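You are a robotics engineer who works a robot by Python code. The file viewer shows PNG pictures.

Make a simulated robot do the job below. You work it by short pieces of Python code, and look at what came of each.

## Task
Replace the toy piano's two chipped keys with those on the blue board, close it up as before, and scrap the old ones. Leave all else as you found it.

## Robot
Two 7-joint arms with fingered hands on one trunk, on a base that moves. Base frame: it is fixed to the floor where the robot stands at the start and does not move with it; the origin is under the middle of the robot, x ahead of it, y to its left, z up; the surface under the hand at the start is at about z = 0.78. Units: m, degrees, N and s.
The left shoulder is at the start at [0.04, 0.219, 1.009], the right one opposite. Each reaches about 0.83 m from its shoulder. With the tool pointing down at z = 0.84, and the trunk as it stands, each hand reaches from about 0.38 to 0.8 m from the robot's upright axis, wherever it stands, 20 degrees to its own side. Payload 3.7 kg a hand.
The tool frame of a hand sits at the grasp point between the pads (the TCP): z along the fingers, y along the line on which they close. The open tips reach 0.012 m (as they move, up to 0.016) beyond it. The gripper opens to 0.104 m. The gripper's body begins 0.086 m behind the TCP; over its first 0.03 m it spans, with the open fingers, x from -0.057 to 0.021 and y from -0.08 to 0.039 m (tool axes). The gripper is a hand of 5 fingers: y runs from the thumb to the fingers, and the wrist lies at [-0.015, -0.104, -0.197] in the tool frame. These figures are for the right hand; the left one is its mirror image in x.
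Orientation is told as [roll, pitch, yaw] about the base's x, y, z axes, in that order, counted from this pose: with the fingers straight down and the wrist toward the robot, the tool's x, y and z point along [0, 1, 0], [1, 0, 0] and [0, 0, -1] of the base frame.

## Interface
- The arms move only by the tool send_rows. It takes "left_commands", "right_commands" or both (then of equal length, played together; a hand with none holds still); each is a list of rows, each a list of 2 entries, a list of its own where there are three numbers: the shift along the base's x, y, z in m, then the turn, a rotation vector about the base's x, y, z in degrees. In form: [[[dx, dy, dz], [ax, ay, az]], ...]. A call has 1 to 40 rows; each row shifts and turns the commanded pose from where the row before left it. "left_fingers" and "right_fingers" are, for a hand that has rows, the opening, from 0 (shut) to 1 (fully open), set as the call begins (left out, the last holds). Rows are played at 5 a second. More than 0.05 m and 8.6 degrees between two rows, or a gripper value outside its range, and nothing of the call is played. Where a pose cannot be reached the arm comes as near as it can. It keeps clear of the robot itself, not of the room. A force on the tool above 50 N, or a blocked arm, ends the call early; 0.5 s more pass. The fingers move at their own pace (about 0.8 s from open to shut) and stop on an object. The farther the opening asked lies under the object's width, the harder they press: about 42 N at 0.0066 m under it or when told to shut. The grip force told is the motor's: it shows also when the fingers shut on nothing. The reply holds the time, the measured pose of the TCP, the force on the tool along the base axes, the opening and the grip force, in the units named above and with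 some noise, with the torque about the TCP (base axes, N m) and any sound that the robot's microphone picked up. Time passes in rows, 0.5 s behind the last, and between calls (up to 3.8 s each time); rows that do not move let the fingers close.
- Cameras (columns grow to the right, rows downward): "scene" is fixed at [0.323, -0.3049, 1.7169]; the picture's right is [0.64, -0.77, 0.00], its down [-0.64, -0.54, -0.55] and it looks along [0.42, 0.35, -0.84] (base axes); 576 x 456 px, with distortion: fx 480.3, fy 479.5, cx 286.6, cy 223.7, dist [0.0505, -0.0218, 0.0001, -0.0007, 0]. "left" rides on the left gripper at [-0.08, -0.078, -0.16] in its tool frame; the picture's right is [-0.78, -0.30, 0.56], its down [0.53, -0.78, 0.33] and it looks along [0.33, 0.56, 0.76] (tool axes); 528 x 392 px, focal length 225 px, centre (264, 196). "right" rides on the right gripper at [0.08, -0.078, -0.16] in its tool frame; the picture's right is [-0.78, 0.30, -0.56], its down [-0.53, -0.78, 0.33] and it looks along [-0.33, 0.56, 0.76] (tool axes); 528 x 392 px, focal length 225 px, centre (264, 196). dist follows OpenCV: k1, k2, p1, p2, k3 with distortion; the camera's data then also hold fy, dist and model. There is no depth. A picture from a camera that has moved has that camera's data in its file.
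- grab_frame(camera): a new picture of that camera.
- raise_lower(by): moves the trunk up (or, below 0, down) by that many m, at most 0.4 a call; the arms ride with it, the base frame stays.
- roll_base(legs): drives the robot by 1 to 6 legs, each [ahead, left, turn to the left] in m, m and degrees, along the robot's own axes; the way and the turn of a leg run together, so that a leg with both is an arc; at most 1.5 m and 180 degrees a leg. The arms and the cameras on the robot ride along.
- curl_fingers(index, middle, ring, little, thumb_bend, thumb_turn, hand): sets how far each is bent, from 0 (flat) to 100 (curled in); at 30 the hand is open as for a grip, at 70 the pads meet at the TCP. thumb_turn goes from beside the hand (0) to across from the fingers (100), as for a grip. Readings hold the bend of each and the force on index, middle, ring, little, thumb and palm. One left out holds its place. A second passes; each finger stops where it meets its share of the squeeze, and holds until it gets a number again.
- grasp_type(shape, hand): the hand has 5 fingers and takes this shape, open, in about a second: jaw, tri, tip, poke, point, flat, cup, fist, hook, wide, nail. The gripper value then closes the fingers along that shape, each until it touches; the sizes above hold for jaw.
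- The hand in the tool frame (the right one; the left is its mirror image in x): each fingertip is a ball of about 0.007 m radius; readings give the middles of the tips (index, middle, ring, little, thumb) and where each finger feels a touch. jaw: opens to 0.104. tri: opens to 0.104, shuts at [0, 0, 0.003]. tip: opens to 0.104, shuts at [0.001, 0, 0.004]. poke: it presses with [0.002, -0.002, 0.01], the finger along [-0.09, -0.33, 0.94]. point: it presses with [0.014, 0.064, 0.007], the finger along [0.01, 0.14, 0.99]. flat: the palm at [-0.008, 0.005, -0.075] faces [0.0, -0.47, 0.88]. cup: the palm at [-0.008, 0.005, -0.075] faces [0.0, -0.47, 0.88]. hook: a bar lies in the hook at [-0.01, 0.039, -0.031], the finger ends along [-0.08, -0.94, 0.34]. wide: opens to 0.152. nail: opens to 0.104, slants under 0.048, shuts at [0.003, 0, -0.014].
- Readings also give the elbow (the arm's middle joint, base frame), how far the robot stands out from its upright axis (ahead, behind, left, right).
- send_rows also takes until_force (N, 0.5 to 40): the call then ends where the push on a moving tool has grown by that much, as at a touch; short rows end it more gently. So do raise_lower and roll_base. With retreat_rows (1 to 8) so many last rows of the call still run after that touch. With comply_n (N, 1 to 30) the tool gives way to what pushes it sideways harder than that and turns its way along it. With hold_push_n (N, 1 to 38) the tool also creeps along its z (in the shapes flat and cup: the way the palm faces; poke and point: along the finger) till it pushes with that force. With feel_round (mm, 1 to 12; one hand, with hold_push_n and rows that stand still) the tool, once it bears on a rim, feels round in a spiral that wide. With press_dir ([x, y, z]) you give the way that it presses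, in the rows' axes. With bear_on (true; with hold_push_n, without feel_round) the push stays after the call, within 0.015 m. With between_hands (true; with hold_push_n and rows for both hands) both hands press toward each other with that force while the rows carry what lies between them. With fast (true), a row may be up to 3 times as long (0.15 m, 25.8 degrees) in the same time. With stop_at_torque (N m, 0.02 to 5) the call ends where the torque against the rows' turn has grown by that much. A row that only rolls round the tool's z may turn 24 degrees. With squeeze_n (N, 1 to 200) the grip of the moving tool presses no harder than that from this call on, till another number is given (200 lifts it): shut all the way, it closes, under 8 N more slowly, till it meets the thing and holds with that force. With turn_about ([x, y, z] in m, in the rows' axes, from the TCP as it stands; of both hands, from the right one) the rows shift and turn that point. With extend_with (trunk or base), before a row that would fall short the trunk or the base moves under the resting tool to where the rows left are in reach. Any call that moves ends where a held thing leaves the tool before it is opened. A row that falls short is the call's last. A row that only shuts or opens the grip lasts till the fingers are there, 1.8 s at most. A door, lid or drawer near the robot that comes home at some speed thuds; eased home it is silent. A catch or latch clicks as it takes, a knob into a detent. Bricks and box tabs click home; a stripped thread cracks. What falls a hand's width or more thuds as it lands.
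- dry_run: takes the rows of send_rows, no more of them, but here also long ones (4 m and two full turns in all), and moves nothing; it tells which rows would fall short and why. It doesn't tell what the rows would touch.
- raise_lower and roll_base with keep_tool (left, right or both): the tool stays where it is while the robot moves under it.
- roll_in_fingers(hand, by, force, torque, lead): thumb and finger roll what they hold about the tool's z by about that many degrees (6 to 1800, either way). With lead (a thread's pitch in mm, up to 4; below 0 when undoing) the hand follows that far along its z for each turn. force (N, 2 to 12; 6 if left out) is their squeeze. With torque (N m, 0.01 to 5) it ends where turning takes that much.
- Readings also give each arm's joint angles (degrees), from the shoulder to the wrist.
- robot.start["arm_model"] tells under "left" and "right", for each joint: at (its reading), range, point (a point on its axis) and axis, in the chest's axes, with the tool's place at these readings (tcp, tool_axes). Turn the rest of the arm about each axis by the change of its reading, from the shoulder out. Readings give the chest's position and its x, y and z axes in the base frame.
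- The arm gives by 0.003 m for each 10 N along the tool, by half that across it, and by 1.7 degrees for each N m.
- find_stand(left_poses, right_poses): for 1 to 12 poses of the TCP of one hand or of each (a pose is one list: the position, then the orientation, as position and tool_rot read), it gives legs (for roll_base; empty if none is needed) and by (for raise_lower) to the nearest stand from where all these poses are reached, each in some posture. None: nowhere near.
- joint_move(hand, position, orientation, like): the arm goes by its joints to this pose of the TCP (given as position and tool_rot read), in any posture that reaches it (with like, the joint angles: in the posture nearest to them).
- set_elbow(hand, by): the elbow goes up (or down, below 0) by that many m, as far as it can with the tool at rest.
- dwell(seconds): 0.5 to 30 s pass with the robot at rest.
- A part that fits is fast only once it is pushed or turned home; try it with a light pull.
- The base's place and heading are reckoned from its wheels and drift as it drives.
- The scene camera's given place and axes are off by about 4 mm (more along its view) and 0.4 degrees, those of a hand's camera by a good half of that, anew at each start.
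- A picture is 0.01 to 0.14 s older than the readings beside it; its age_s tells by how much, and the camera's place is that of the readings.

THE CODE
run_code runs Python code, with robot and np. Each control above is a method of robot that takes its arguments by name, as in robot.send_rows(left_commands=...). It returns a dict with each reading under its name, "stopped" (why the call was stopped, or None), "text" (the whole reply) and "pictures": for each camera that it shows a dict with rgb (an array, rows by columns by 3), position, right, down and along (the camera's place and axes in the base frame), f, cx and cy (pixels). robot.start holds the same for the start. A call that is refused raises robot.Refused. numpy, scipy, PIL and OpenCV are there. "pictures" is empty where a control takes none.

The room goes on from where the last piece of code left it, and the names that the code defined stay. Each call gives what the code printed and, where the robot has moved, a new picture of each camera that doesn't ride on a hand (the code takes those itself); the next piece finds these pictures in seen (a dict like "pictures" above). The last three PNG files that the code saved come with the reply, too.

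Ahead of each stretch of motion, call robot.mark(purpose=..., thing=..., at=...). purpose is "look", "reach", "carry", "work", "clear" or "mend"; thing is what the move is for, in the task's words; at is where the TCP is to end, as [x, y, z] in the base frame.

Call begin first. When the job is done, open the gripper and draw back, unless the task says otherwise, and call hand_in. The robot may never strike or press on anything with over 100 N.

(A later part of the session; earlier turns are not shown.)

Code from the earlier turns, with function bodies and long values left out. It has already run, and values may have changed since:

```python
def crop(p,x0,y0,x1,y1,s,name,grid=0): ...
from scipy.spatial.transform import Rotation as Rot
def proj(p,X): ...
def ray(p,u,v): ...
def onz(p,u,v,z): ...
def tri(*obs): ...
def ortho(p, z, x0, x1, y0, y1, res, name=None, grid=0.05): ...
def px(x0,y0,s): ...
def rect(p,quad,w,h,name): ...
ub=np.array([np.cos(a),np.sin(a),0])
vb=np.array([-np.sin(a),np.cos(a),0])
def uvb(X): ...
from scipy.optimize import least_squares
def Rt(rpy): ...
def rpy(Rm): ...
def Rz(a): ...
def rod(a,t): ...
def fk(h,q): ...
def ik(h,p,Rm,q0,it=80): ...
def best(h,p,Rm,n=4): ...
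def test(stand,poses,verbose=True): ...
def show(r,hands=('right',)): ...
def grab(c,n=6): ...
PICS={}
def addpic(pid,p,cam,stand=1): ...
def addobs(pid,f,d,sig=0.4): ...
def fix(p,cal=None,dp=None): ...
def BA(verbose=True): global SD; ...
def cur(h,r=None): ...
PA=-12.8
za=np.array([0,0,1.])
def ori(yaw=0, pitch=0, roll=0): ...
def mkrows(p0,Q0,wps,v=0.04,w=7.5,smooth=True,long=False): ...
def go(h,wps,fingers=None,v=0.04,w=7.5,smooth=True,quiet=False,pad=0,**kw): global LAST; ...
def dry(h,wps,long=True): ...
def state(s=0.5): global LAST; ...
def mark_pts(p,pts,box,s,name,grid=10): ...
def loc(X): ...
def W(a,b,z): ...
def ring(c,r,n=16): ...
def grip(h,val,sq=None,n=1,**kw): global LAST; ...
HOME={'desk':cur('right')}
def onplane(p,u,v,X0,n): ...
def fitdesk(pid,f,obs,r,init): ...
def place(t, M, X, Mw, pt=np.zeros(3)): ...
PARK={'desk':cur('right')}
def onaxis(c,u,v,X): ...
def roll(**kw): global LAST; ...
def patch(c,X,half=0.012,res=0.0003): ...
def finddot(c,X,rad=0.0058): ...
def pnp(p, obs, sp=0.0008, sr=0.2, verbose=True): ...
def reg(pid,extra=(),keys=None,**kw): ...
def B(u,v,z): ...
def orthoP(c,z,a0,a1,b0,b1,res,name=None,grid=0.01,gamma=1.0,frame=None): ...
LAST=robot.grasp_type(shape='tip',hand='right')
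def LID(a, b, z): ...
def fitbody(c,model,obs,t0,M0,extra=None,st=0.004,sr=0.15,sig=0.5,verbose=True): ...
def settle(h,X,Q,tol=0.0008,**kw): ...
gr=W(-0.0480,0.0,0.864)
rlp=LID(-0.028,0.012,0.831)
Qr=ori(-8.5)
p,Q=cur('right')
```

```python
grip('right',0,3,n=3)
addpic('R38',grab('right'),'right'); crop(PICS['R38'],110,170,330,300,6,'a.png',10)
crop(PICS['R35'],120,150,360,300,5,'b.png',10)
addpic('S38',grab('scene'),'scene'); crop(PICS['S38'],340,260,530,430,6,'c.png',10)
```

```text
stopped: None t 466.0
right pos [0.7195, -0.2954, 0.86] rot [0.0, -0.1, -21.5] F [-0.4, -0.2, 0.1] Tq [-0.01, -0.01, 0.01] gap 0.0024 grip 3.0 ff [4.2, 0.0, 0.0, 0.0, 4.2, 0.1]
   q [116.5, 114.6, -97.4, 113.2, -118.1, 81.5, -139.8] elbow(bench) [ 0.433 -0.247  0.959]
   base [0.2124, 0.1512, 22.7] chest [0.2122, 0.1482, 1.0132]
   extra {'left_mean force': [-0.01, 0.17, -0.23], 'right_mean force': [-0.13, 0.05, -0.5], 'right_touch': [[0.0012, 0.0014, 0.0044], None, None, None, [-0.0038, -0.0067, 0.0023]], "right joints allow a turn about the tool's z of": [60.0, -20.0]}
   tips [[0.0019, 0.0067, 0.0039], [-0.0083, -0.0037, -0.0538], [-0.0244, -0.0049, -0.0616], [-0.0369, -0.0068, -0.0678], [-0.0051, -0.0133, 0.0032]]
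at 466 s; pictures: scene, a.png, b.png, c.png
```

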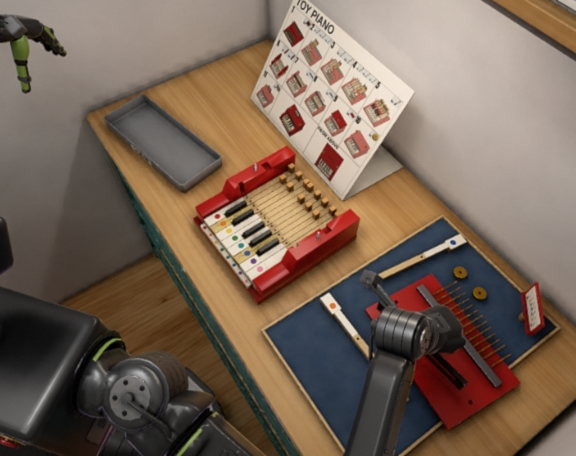

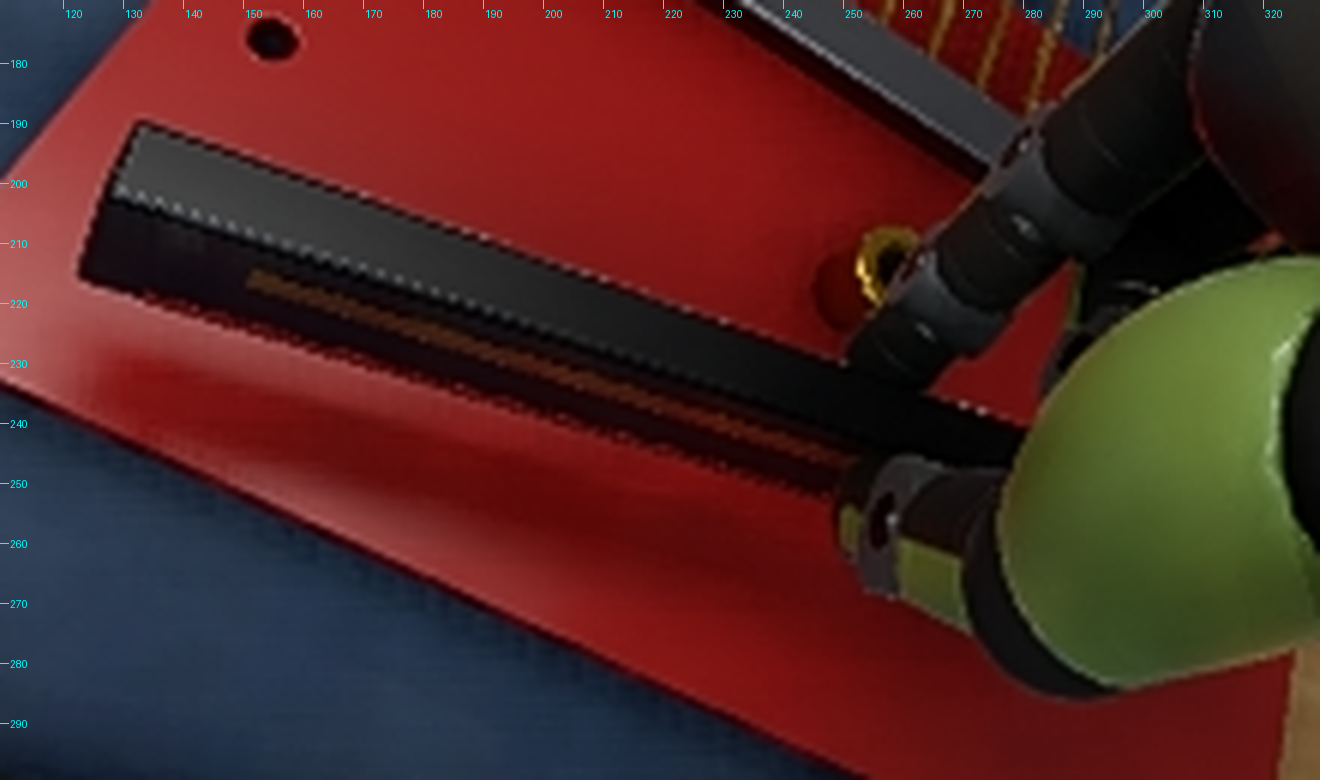

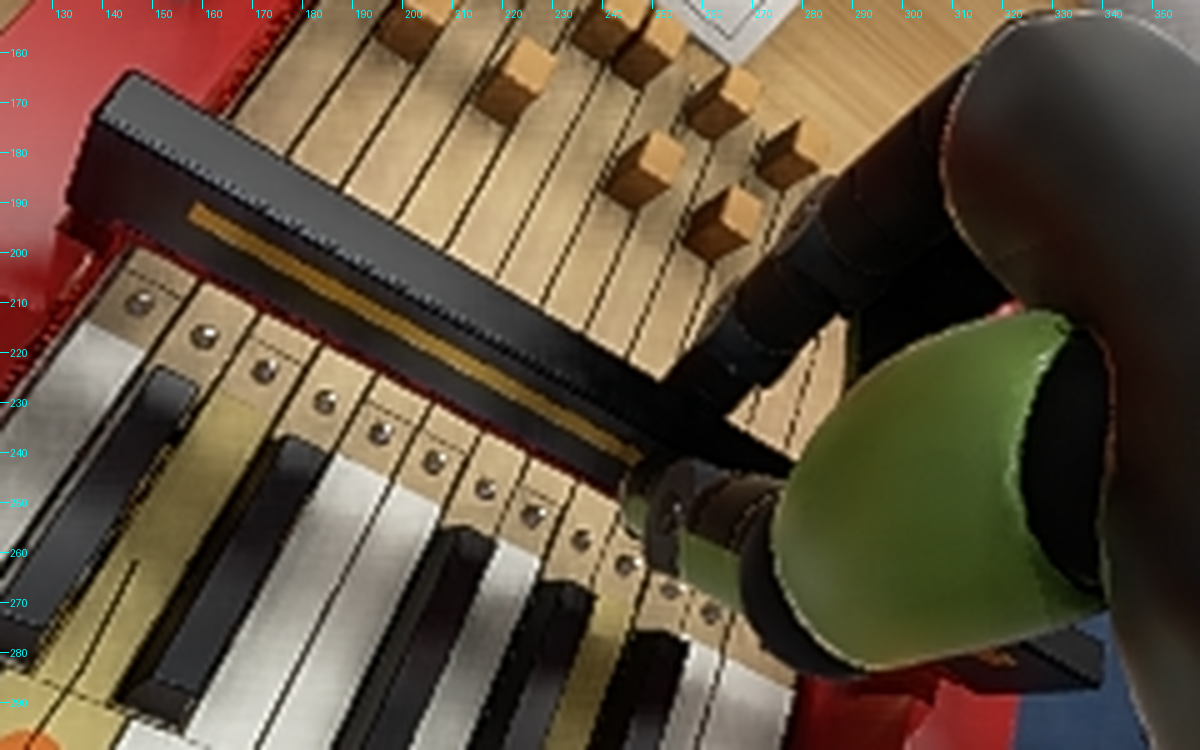

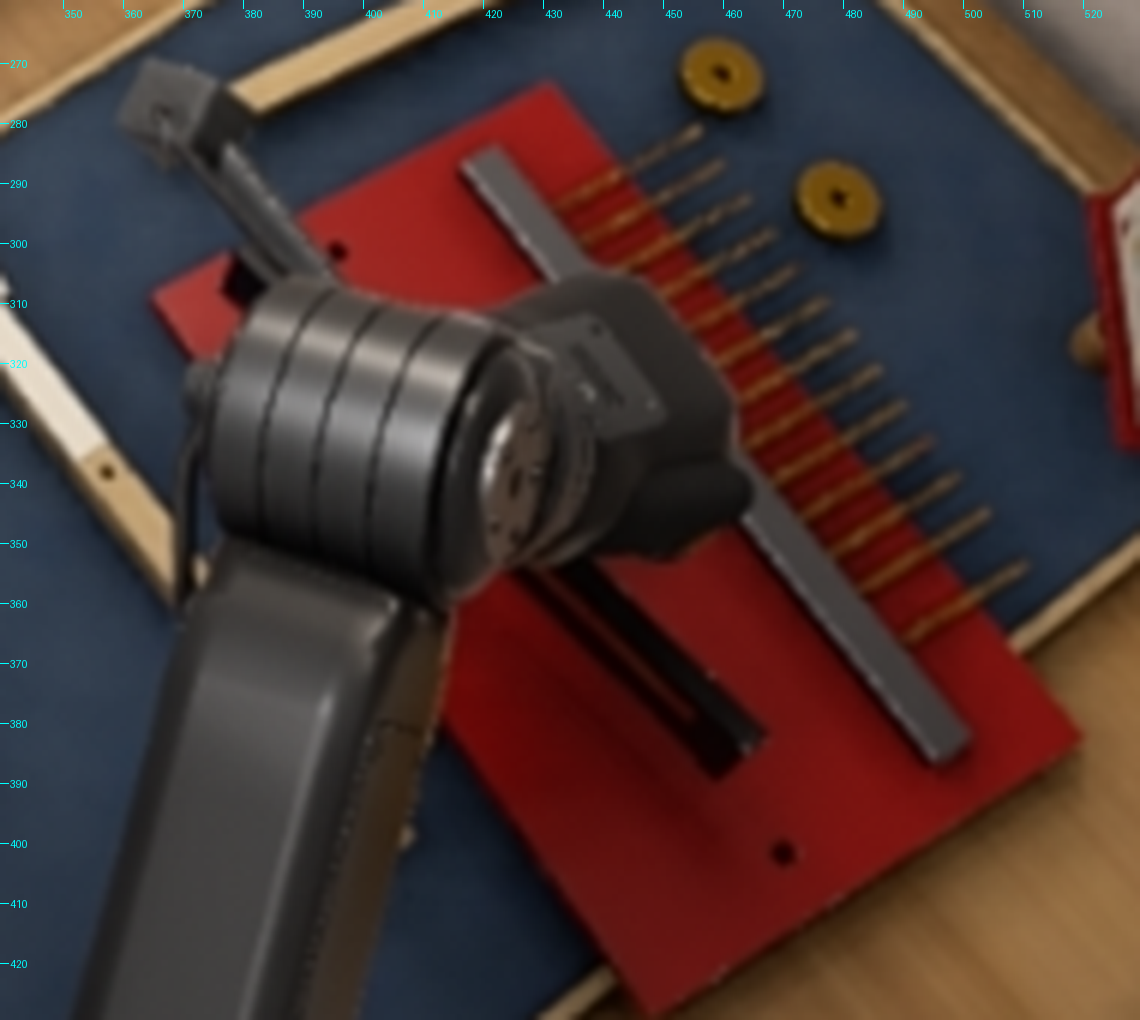

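```python
def fitmulti(views,model,t0,M0,extra=None,st=0.004,sr=0.2,verbose=True):
    def un(x): return t0+x[:3],Rot.from_rotvec(x[3:]).as_matrix()@M0
    def res(x):
        t,M=un(x); o=[(proj(c,t+M@np.array(model[k]))-q)/sig for c,obs,sig in views for k,q in obs.items()]
        o+=[x[:3]/st,x[3:]/sr]
        if extra: o.append(np.ravel(extra(t,M)))
        return np.concatenate(o)
    s=least_squares(res,np.zeros(6),x_scale=[1e-3]*3+[1e-2]*3,loss='soft_l1',f_scale=2); t,M=un(s.x)
    sd=np.sqrt(np.diag(np.linalg.inv(s.jac.T@s.jac)))
    if verbose: print('res/sig',np.round(s.fun,1),'\n origin',loc(t),'rot',np.round(Rot.from_matrix(Rz(-PA)@M).as_euler('xyz',degrees=True),2),'sd',np.round(sd[:3]*1e3,1),np.round(np.degrees(sd[3:]),1))
    return t,M
c35=reg('R35'); g35=px(120,150,5)
for hgt in (0.026,0.029,0.032):
    RM={'TBL':(.0045,.101,0),'TFL':(-.0045,.101,0),'BFL':(-.0045,.101,-hgt),'TFR':(-.0045,-.101,0),'BFR':(-.0045,-.101,-hgt),'TBR':(.0045,-.101,0)}
    fitmulti([(c35,{'TBL':g35(132,70),'TFL':g35(95,108),'BFL':g35(66,200),'TFR':g35(1102,688)},.5)],RM,W(-0.049,0.002,0.917),Rz(PA),st=.002,sr=.05)
    p,Q=cur('right'); g38=px(110,170,6); s38=px(340,260,6)
    t,M=fitmulti([(fix(PICS['R38']),{'TBL':g38(140,119),'TFL':g38(111,190),'BFL':g38(77,274)},.5),(fix(PICS['S38']),{'TBR':s38(768,738),'TFR':s38(746,757),'BFR':s38(717,782),'BFL':s38(221,288)},1.0)],RM,p+[0,0,.003]+Q@[-.002,-.003,0],Rz(PA+3),st=.002)
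```

```text
pnp n=8 dpos [ 0.4 -0.3 -0.2] drot [ 0.08 -0.11  0.06] err [0.1 0.1 0.1 0.1 0.  0.2 0.1 0.3]
res/sig [ 0.1 -0.4  0.1  1.4 -0.4 -1.   0.3  0.1  0.6 -0.2 -0.8  0.1  2.4  0.1] 
 origin [-0.0478  0.0019  0.9154] rot [-1.26  6.67  0.12] sd [0.7 0.4 1.2] [0.7 1.6 0.6]
res/sig [ 1.  -0.2 -0.8  0.3  0.2  0.  -0.3 -0.4  0.2 -0.3 -0.4  0.1 -0.5 -0.3  0.3  0.4 -0.1  0.1  0.4  0. ] 
 origin [ 0.0164 -0.3926  0.8628] rot [0.4  4.39 3.25] sd [0.9 0.3 1.8] [0.8 1.1 0.5]
res/sig [ 0.1 -1.2 -0.1  1.3 -0.  -0.2  0.1  0.1  0.5 -0.2 -0.5 -0.   1.4  0.1] 
 origin [-0.0479  0.0018  0.9159] rot [-0.97  3.83  0.32] sd [0.6 0.4 1.1] [0.7 1.3 0.5]
res/sig [ 1.  -0.4 -0.8  0.5  0.2  0.  -0.2 -0.5  0.2 -0.3 -0.6  0.1 -0.4  0.   0.4  0.4 -0.1  0.1  0.2  0. ] 
 origin [ 0.0164 -0.3926  0.8628] rot [0.56 2.07 3.34] sd [0.9 0.3 1.8] [0.7 1.  0.5]
res/sig [ 0.1 -1.9 -0.3  1.3  0.2  0.3 -0.1  0.1  0.4 -0.2 -0.2 -0.1  0.5  0.2] 
 origin [-0.0482  0.0017  0.9166] rot [-0.6   1.47  0.53] sd [0.6 0.4 1. ] [0.6 1.1 0.4]
res/sig [ 1.1 -0.6 -0.9  0.7  0.2 -0.  -0.2 -0.6  0.2 -0.3 -0.8  0.1 -0.4  0.3  0.4  0.4 -0.1  0.1  0.   0. ] 
 origin [ 0.0165 -0.3926  0.8629] rot [0.7  0.22 3.41] sd [0.9 0.3 1.8] [0.7 0.9 0.4]
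at 466 s; pictures: none, as the robot has not moved
```

```python
p,Q=cur('right'); Qr=ori(-13)
robot.mark(purpose='carry',thing='key rail, onto the parked lid',at=list(map(float,p-[0,0,.031])))
go('right',[(p-[-.002,0,.022],Qr)],v=0.007,quiet=True)
p,Q=cur('right')
go('right',[(p-[0,0,.016],Qr)],v=0.002,until_force=1.5,smooth=False)
state(); show(LAST)
addpic('R39',grab('right'),'right'); crop(PICS['R39'],110,170,330,300,6,'a.png',10)
```

```text
> right joints allow a turn about the tool's z of: [60.0, -30.0]
stopped: stopped in row 7 (right hand): the force on the tool changed by as much as was asked; the commanded pose now lies on the row's line, as far along as the tool got t 469.3
right pos [0.7223, -0.2964, 0.8283] rot [0.1, 0.0, -25.7] F [0.0, -0.3, 0.6] Tq [-0.01, -0.02, -0.01] gap 0.0031 grip 3.0 ff [4.3, 0.1, 0.1, 0.1, 4.2, 0.0]
   q [115.5, 115.0, -102.8, 113.7, -122.4, 78.1, -133.2] elbow(bench) [ 0.427 -0.249  0.959]
   base [0.2124, 0.1512, 22.7] chest [0.2122, 0.1482, 1.0133]
   extra {'right_touch': [[0.0012, 0.0018, 0.0041], None, None, None, [-0.0043, -0.0067, 0.003]], "right joints allow a turn about the tool's z of": [70.0, -30.0], 'stopped in row 7 (right hand)': "the force on the tool changed by as much as was asked; the commanded pose now lies on the row's line, as far along as the tool got"}
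  > right joints allow a turn about the tool's z of: [70.0, -30.0]
  > stopped in row 7 (right hand): the force on the tool changed by as much as was asked; the commanded pose now lies on the row's line, as far along as the tool got
stopped: None t 469.8
right pos [0.7224, -0.2963, 0.8285] rot [0.1, 0.0, -25.7] F [-0.7, 0.7, -0.6] Tq [0.03, 0.0, 0.02] gap 0.0031 grip 2.7 ff [4.2, 0.0, 0.0, 0.0, 4.2, 0.0]
   q [115.5, 115.0, -102.8, 113.7, -122.4, 78.1, -133.2] elbow(bench) [ 0.428 -0.247  0.964]
   base [0.2124, 0.1512, 22.7] chest [0.2122, 0.1482, 1.0133]
   extra {'left_mean force': [0.03, -0.22, -0.33], 'right_mean force': [-0.22, -0.02, -0.11], 'right_touch': [[0.0008, 0.0022, 0.0043], None, None, None, [-0.004, -0.0074, 0.0034]]}
at 470 s; pictures: scene, a.png
```

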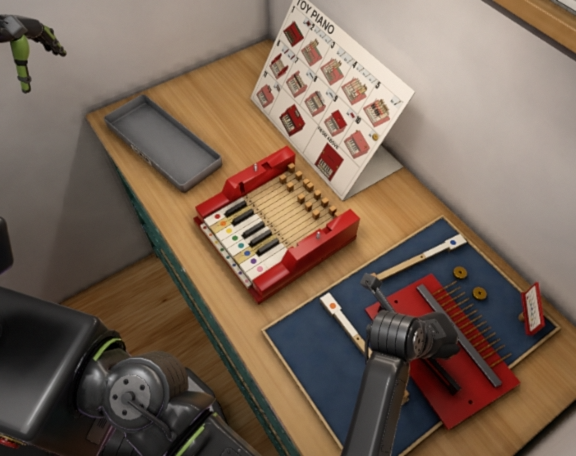

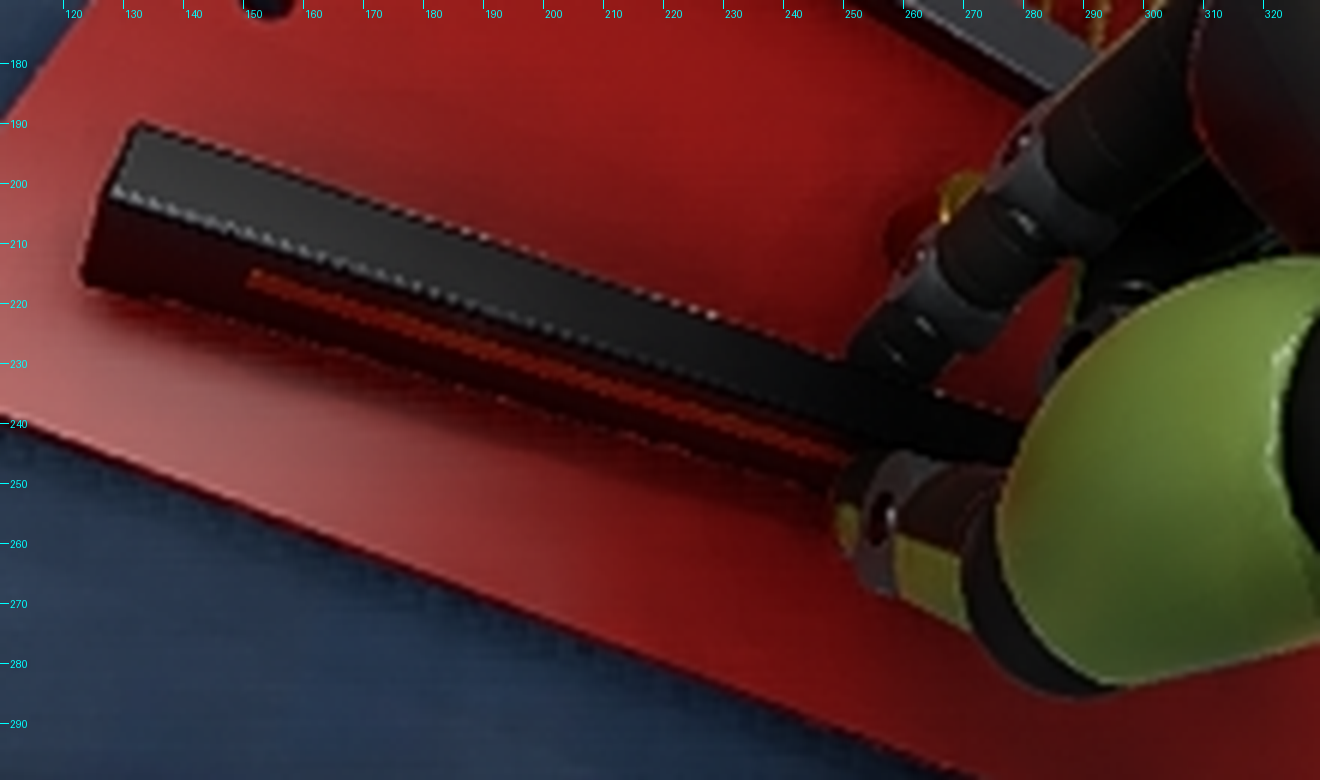

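```python
PARK['rail']=cur('right'); p,Q=cur('right')
robot.mark(purpose='clear',thing='key rail',at=list(map(float,p+[0,0,.04])))
grip('right',0.25,n=2)
go('right',[(p+[0,0.0,.045],Q)],v=0.015)
addpic('R40',grab('right'),'right'); crop(PICS['R40'],0,0,528,392,2,'a.png',20)
BF=(np.zeros(3),ub,vb,za)
orthoP(fix(PICS['S36']),0.785,0.44,0.92,0.0,0.90,0.0007,'b.png',grid=0.02,frame=BF)
orthoP(fix(PICS['R1']),0.785,0.44,0.92,0.0,0.90,0.0007,'c.png',grid=0.02,frame=BF)
```

```text
stopped: None t 471.0
right pos [0.7223, -0.2964, 0.8281] rot [0.1, 0.0, -25.7] F [0.1, 0.3, 0.5] Tq [0.01, -0.02, 0.0] gap 0.0285 grip 0.1 ff [0.0, 0.1, 0.0, 0.0, 0.0, 0.0]
   q [115.5, 115.1, -102.9, 113.7, -122.4, 78.0, -133.2] elbow(bench) [ 0.428 -0.247  0.957]
   base [0.2124, 0.1512, 22.7] chest [0.2121, 0.1483, 1.0133]
   extra {'left_mean force': [0.05, 0.02, 0.04], 'right_mean force': [0.2, -0.1, 0.04], "right joints allow a turn about the tool's z of": [70.0, -30.0]}
   tips [[-0.0001, 0.0196, 0.004], [-0.0078, -0.0039, -0.0499], [-0.0246, -0.0066, -0.0566], [-0.037, -0.0065, -0.0634], [-0.0002, -0.0206, 0.0034]]
stopped: None t 472.4
right pos [0.7217, -0.2955, 0.8743] rot [0.0, 0.0, -25.7] F [-0.5, -0.1, -0.5] Tq [0.03, -0.02, -0.02] gap 0.0285 grip 0.1 ff [0.1, 0.1, 0.0, 0.0, 0.0, 0.0]
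   q [115.3, 112.6, -94.7, 113.0, -118.5, 85.1, -135.4] elbow(bench) [ 0.441 -0.243  0.968]
   base [0.2124, 0.1512, 22.7] chest [0.2122, 0.1483, 1.0133]
   extra {"right joints allow a turn about the tool's z of": [50.0, -30.0]}
  > right joints allow a turn about the tool's z of: [50.0, -30.0]
at 472 s; pictures: scene, a.png, b.png, c.png
```

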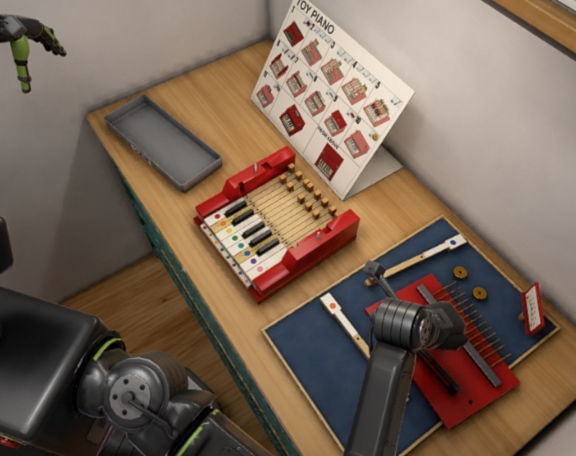

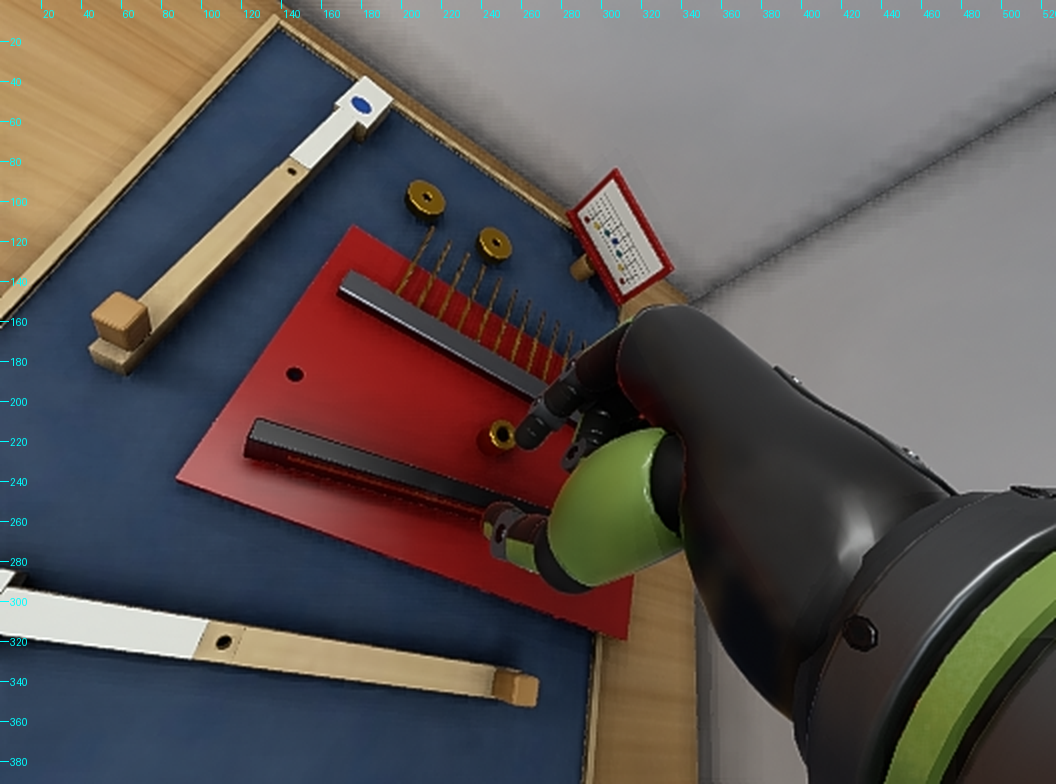

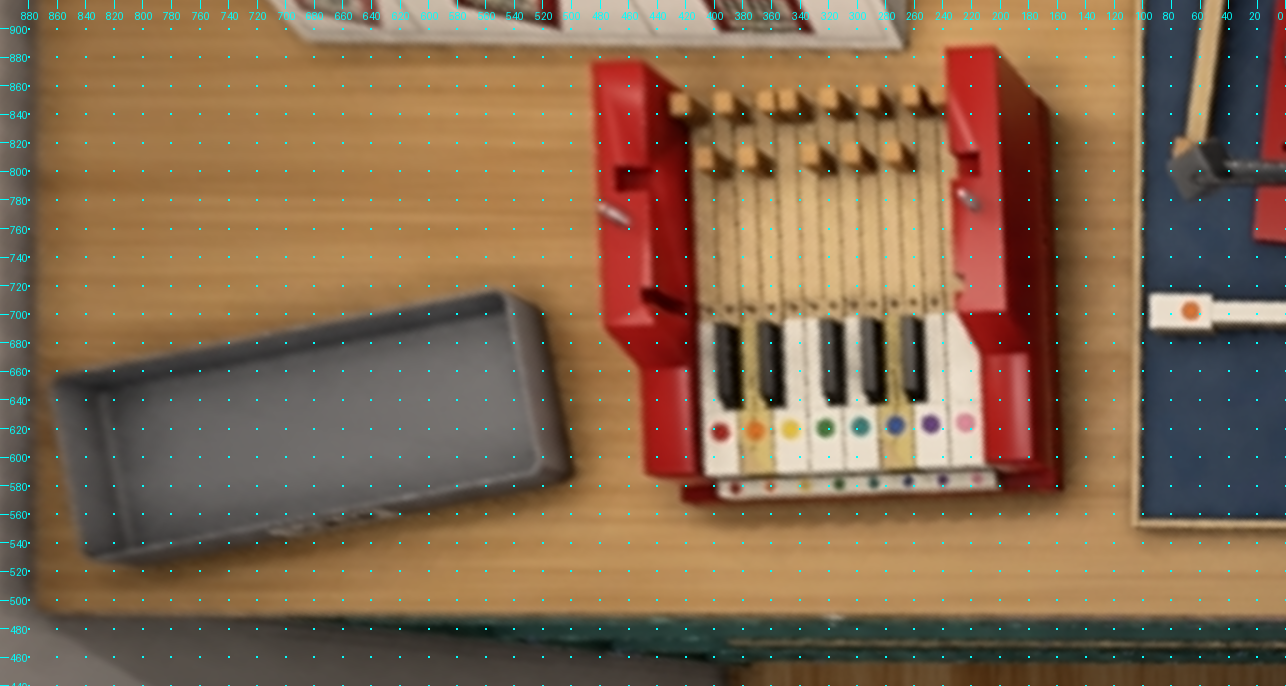

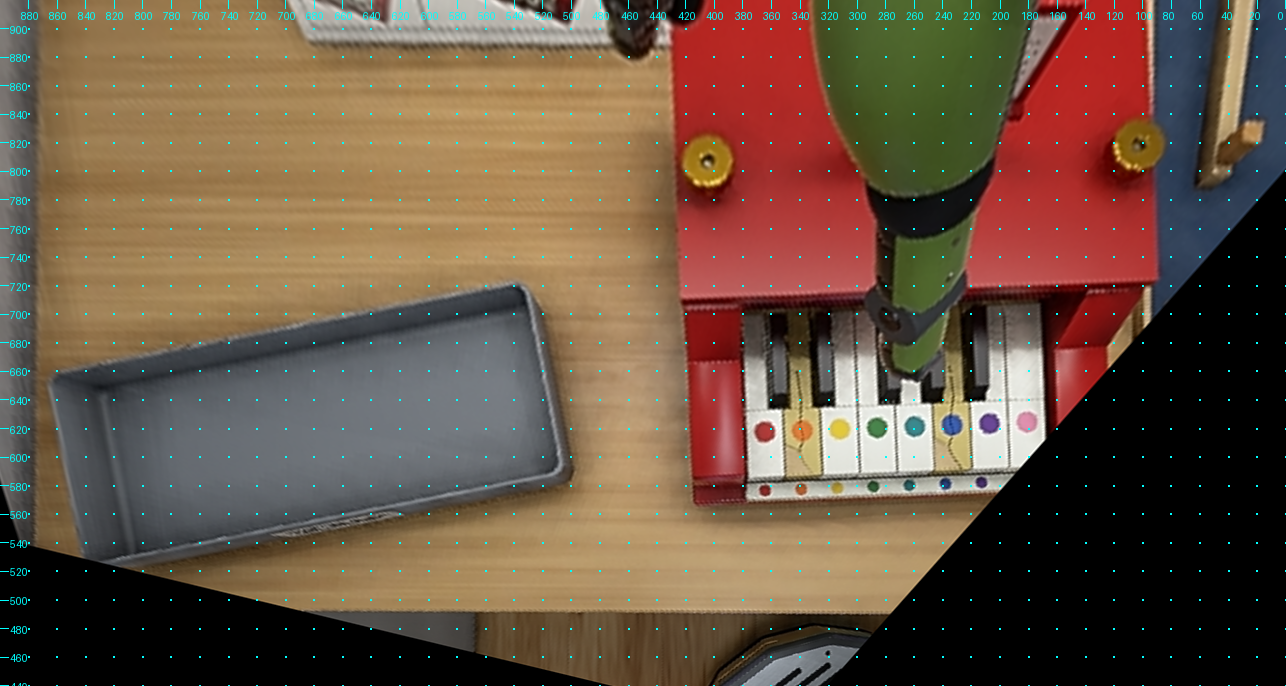

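```python
hD=W(0.0832,0.0588,0.8425); Qk=ori(0,5)
robot.mark(purpose='reach',thing='chipped orange key, by its hammer',at=list(map(float,hD)))
LAST=robot.grasp_type(shape='tri',hand='right')
p,Q=cur('right')
go('right',[(p+[.01,.08,.05],ori(-8,1)),(hD+[-.005,-.06,0.075],Qk),(hD+[0,0,0.04],Qk,0.025)],v=0.045,fingers=0.22)
addpic('R41',grab('right',10),'right'); crop(PICS['R41'],0,0,528,392,2,'a.png',20)
up=hD+[0,0,.09]
for nm,X,yw in (('P3a',B(0.53,0.165,0.805),-92),('P3b',B(0.54,0.43,0.805),-88),('P6',B(0.80,0.465,0.805),0)):
    print(nm); dry('right',[(up,Qk),(X+[0,0,.12],ori(yw,5)),(X,ori(yw,5))])
print('orange'); X=B(0.689,-0.147,0.82); dry('right',[(up,Qk),(X+[0,0,.1],ori(-90,5)),(X,ori(-90,5))])
print('blue'); X=B(0.796,0.0625,0.82); dry('right',[(up,Qk),((X+up)/2+[0,0,.06],ori(-95,5)),(X+[0,0,.1],ori(-190,5)),(X,ori(-190,5))])
```

```text
stopped: None t 477.3
right pos [0.8826, 0.1298, 0.8836] rot [-0.3, 5.1, -13.1] F [-0.8, 0.4, 0.3] Tq [0.03, 0.01, 0.01] gap 0.023 grip 0.0 ff [0.0, 0.0, 0.0, 0.0, 0.0, 0.0]
   q [103.1, 39.1, -97.2, 78.3, -111.2, 84.7, -105.0] elbow(bench) [0.64  0.055 1.07 ]
   base [0.2124, 0.1512, 22.7] chest [0.2124, 0.1495, 1.013]
   extra {"right joints allow a turn about the tool's z of": [70.0, -50.0]}
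  > right joints allow a turn about the tool's z of: [70.0, -50.0]
P3a
every row is in reach
right fingertips at the last pose, as now bent (base frame): [[0.559, 0.002, 0.797], [0.541, 0.007, 0.798], [0.531, 0.031, 0.858], [0.52, 0.035, 0.864], [0.559, 0.041, 0.802]]
P3b
every row is in reach
right fingertips at the last pose, as now bent (base frame): [[0.638, 0.256, 0.797], [0.621, 0.259, 0.798], [0.609, 0.283, 0.858], [0.597, 0.286, 0.864], [0.636, 0.295, 0.802]]
P6
every row is in reach
right fingertips at the last pose, as now bent (base frame): [[0.913, 0.247, 0.797], [0.909, 0.23, 0.798], [0.885, 0.218, 0.858], [0.881, 0.207, 0.864], [0.874, 0.247, 0.802]]
orange
right hand would fall short: row 2, 3 (row 2: joint 3, 6 at its end (1 is at the shoulder); short by 0.179 m and 31.0 degrees; another posture of the arm reaches the last pose; with extend_with the robot looks for a place from which the rows are in reach)
right fingertips at the last pose, as now bent (base frame): [[0.632, -0.34, 0.812], [0.615, -0.336, 0.813], [0.603, -0.312, 0.873], [0.592, -0.308, 0.879], [0.632, -0.301, 0.817]]
blue
right hand would fall short: row 3 (row 3: joint 3, 6 at its end (1 is at the shoulder); short by 0.061 m and 40.0 degrees; another posture of the arm reaches the last pose; with extend_with the robot looks for a place from which the rows are in reach)
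right fingertips at the last pose, as now bent (base frame): [[0.764, -0.147, 0.812], [0.771, -0.13, 0.813], [0.797, -0.123, 0.873], [0.803, -0.113, 0.879], [0.803, -0.153, 0.817]]
at 477 s; pictures: scene, a.png
```

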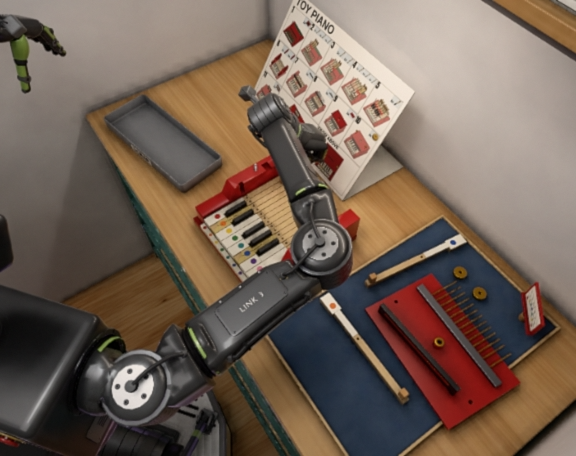

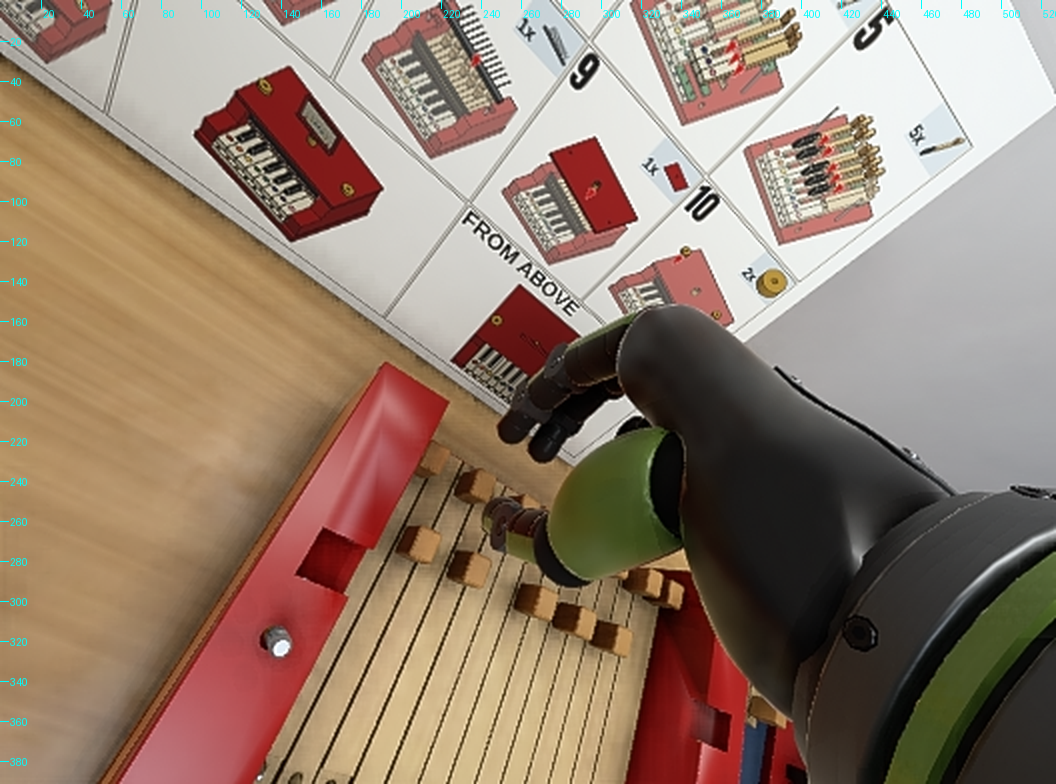

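```python
orthoP(fix(PICS['R41']),0.848,0.02,0.11,-0.07,0.11,0.00015,'a.png',gamma=.7)
orthoP(c35,0.8268,-0.17,-0.02,-0.10,0.10,0.00015,'b.png')
orthoP(c35,0.848,0.02,0.11,-0.07,0.11,0.00015,'c.png')
```

```text
at 477 s; pictures: a.png, b.png, c.png
```

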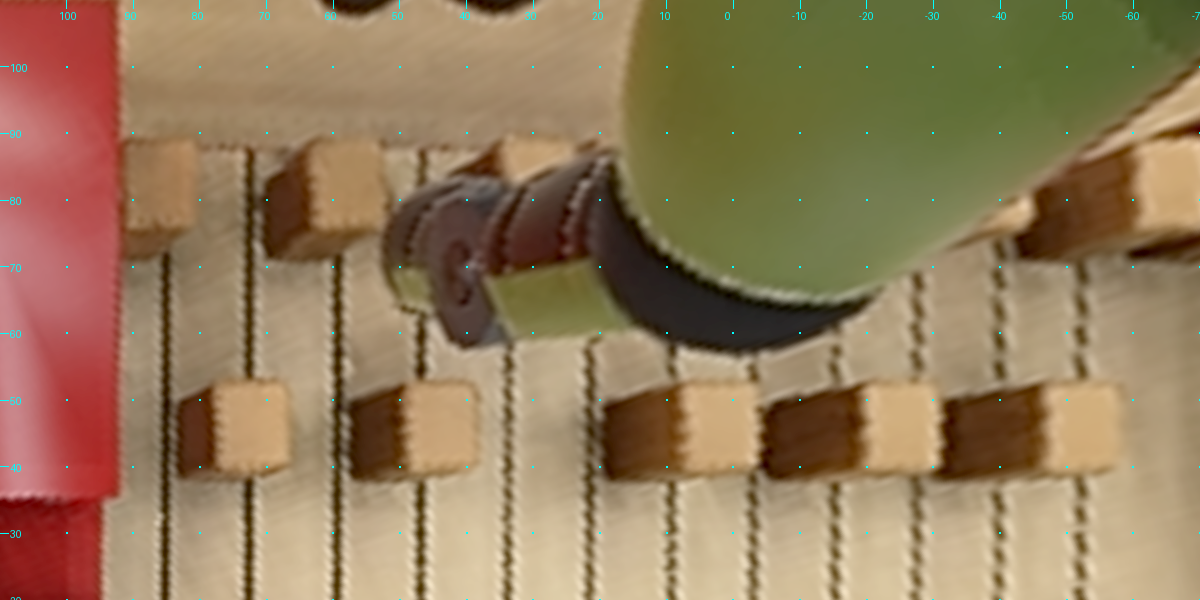

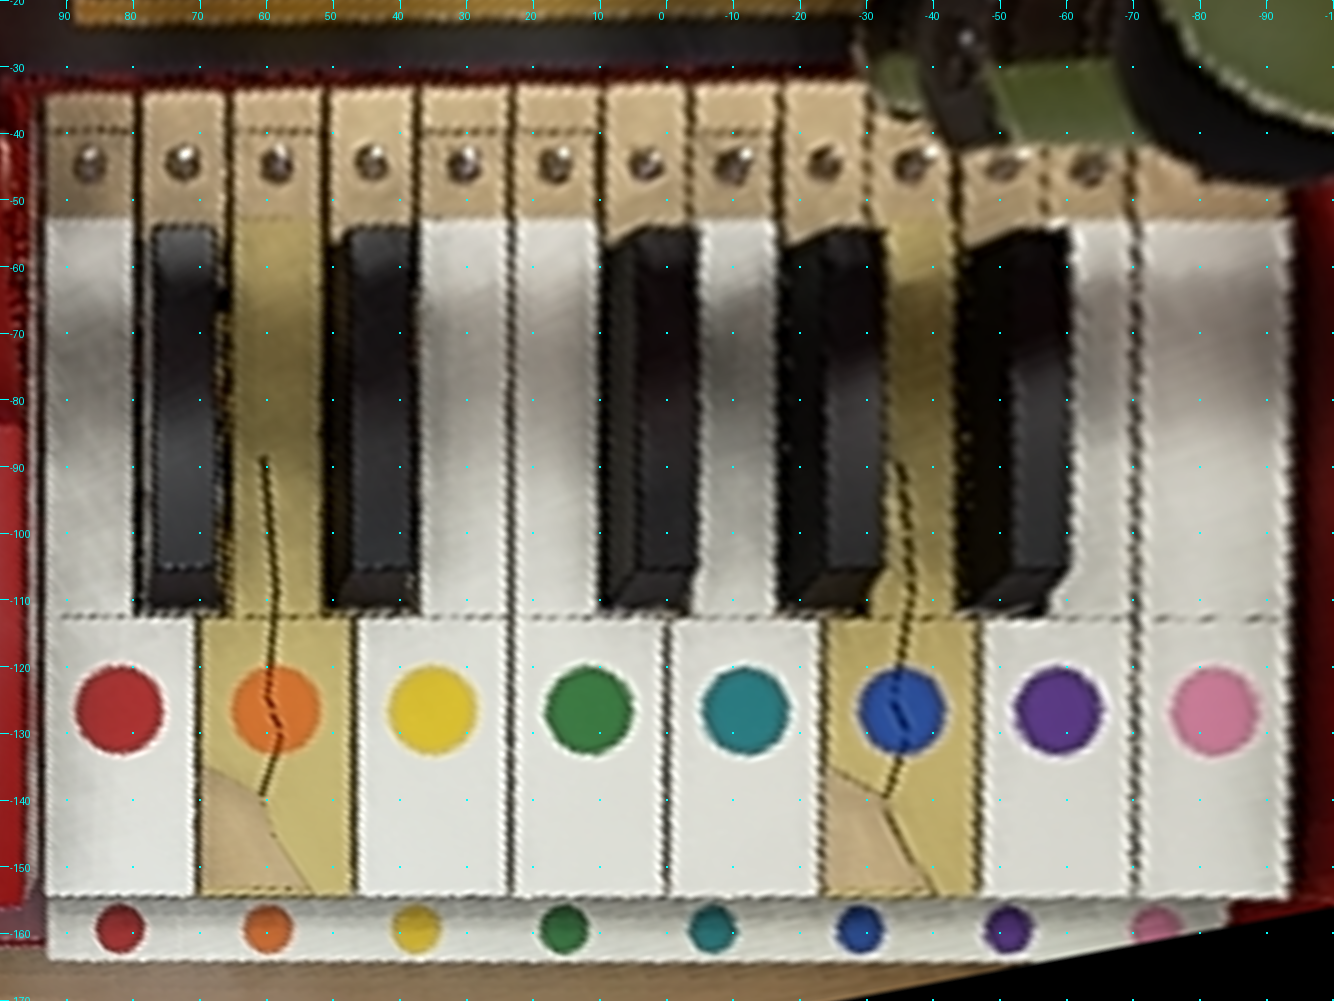

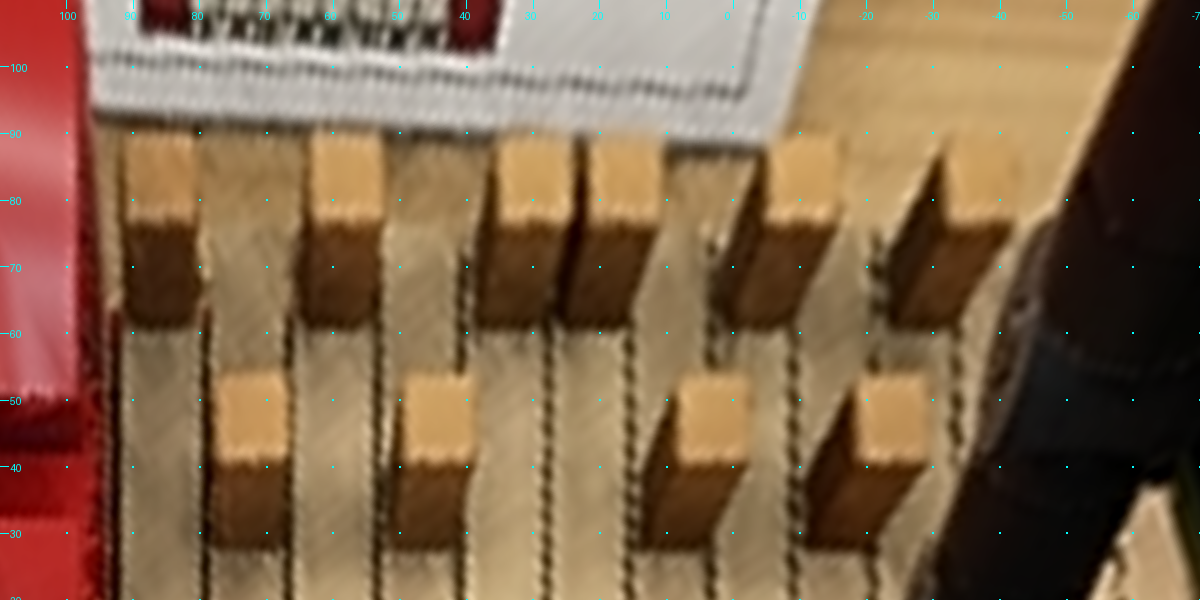

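```python
hD=W(0.0833,0.0578,0.8425)
go('right',[(hD,Qk)],v=0.008,until_force=3,smooth=False); print(loc(cur('right')[0]))
addpic('R42',grab('right'),'right'); crop(PICS['R42'],190,180,320,310,7,'a.png',10)
```

```text
stopped: None t 479.4
right pos [0.8811, 0.1287, 0.8388] rot [-0.1, 5.0, -12.7] F [1.2, -0.1, -0.6] Tq [0.02, 0.0, 0.03] gap 0.023 grip 0.0 ff [0.1, 0.1, 0.0, 0.0, 0.1, 0.1]
   q [99.1, 40.2, -98.6, 80.5, -114.0, 80.9, -102.1] elbow(bench) [0.646 0.052 1.055]
   base [0.2124, 0.1512, 22.7] chest [0.2125, 0.1495, 1.013]
   extra {"right joints allow a turn about the tool's z of": [70.0, -50.0]}
  > right joints allow a turn about the tool's z of: [70.0, -50.0]
[0.0828 0.0573 0.8388]
at 479 s; pictures: scene, a.png
```

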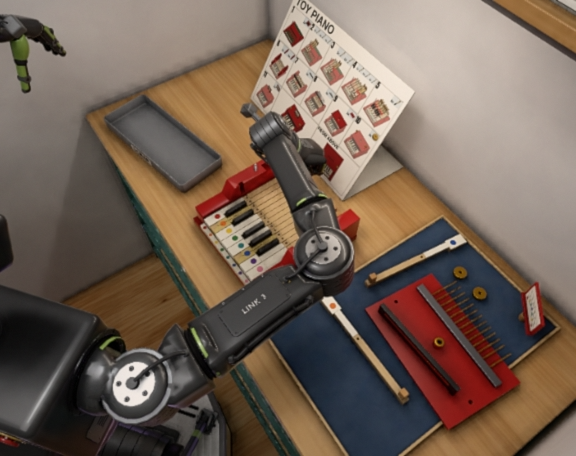

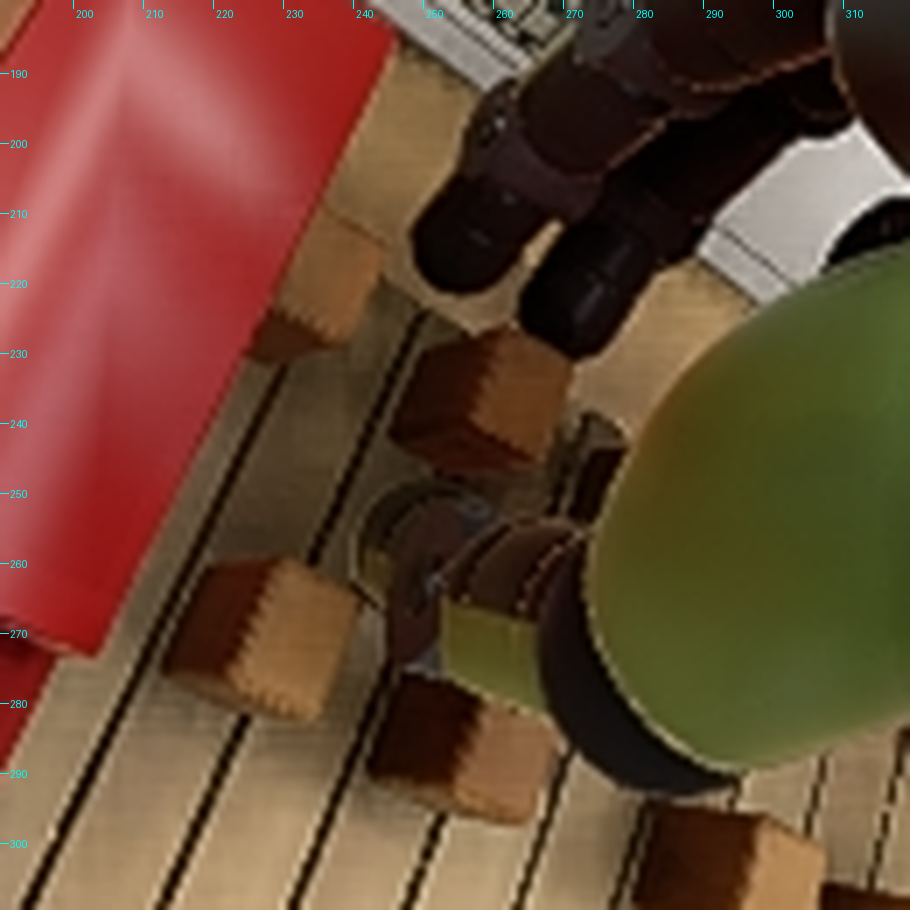

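```python
CMD={}
def go(h,wps,fingers=None,v=0.04,w=7.5,smooth=True,quiet=False,pad=0,rel=False,**kw):
    # rel: steps are counted from the measured pose; else from a running estimate of the commanded one
    global LAST
    pm,Qm=cur(h); p0=pm if (rel or h not in CMD or np.linalg.norm(CMD[h]-pm)>0.004) else CMD[h]
    rows=mkrows(p0,Qm,wps,v,w,smooth)+[[[0,0,0],[0,0,0]]]*pad
    assert len(rows)<=40,len(rows)
    a={h+'_commands':rows}
    if fingers is not None: a[h+'_fingers']=float(fingers)
    LAST=robot.send_rows(**a,**kw)
    c=(CMD[h] if h in CMD and np.linalg.norm(CMD[h]-pm)<=0.004 else pm)+np.sum([r[0] for r in rows],0); pm=cur(h)[0]
    CMD[h]=pm if LAST['stopped'] or np.linalg.norm(c-pm)>0.004 else c+0.35*(pm-c)
    if not quiet or LAST['stopped']: show(LAST,(h,))
    return LAST
def show(r,hands=('right',)):
    print('stopped:',r['stopped'],'t',r['clock'])
    for h in hands:
        print(' ',h,'pos',r[h+'_position'],'loc',loc(r[h+'_position']),'rot',r[h+'_tool_rot'],'F',r.get(h+'_mean force',r[h+'_contact_force']),'gap',r[h+'_finger_gap'],'grip',r[h+'_gripper_force'],'ff',r[h+'_finger forces'])
        print('   q',r[h+'_joint angles'],'elbow(bench)',uvb(np.array(r[h+'_elbow'])),'chest z',r['chest position'][2])
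        if r.get(h+'_touch'): print('   touch',r[h+'_touch'])
    known=set(robot.start.keys())
    ex={k:v for k,v in r.items() if k not in known and not k.endswith(('mean force','_touch')) and 'joints allow' not in k and not k.startswith('stopped in')}
    if ex: print('   extra',ex)
grip('right',0,12,n=2)
HOME['oldD']=cur('right')
addpic('R43',grab('right'),'right'); crop(PICS['R43'],190,180,320,310,7,'a.png',10)
robot.mark(purpose='carry',thing='chipped orange key, out of the piano',at=list(map(float,B(0.54,0.43,0.80))))
p,Q=cur('right')
go('right',[(p+[0,0,.022],Qk)],v=0.003,until_force=3,smooth=False); print(LAST['right_fingertips'])
addpic('R44',grab('right'),'right'); crop(PICS['R44'],110,180,330,392,5,'b.png',10)
addpic('S44',grab('scene',8),'scene'); crop(PICS['S44'],185,135,370,310,6,'c.png',10)
```

```text
stopped: None t 480.9
  right pos [0.8811, 0.1285, 0.8389] loc [0.0829 0.0571 0.8389] rot [-0.2, 4.9, -12.8] F [0.08, -0.12, 0.11] gap 0.009 grip 8.4 ff [4.9, 2.9, 0.0, 0.0, 7.2, 0.0]
   q [99.1, 40.2, -98.6, 80.6, -114.1, 80.9, -102.0] elbow(bench) [0.646 0.052 1.055] chest z 1.013
   touch [[0.0104, 0.0099, 0.0086], [-0.0057, 0.0072, 0.0036], None, None, [-0.0006, -0.0071, 0.0019]]
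   tips [[0.0087, 0.0107, 0.0052], [-0.0084, 0.0124, 0.0029], [-0.0254, -0.0067, -0.062], [-0.0354, -0.0063, -0.0675], [0.0002, -0.0131, 0.0023]]
stopped: None t 482.8
  right pos [0.8831, 0.1282, 0.8605] loc [0.0849 0.0573 0.8605] rot [0.2, 5.3, -12.9] F [0.6, 0.1, -0.5] gap 0.0084 grip 11.9 ff [7.2, 5.0, 0.0, 0.0, 11.2, 0.0]
   q [101.0, 40.2, -97.5, 79.8, -112.5, 82.7, -103.7] elbow(bench) [0.645 0.051 1.06 ] chest z 1.013
   touch [[0.0081, 0.0089, 0.0078], [-0.0066, 0.0065, 0.004], None, None, [0.0001, -0.0077, 0.0016]]
[[0.0096, 0.0111, 0.0045], [-0.0089, 0.0109, 0.0044], [-0.0244, -0.0051, -0.0647], [-0.0365, -0.0056, -0.0717], [0.0002, -0.0131, 0.0023]]
at 483 s; pictures: scene, a.png, b.png, c.png
```

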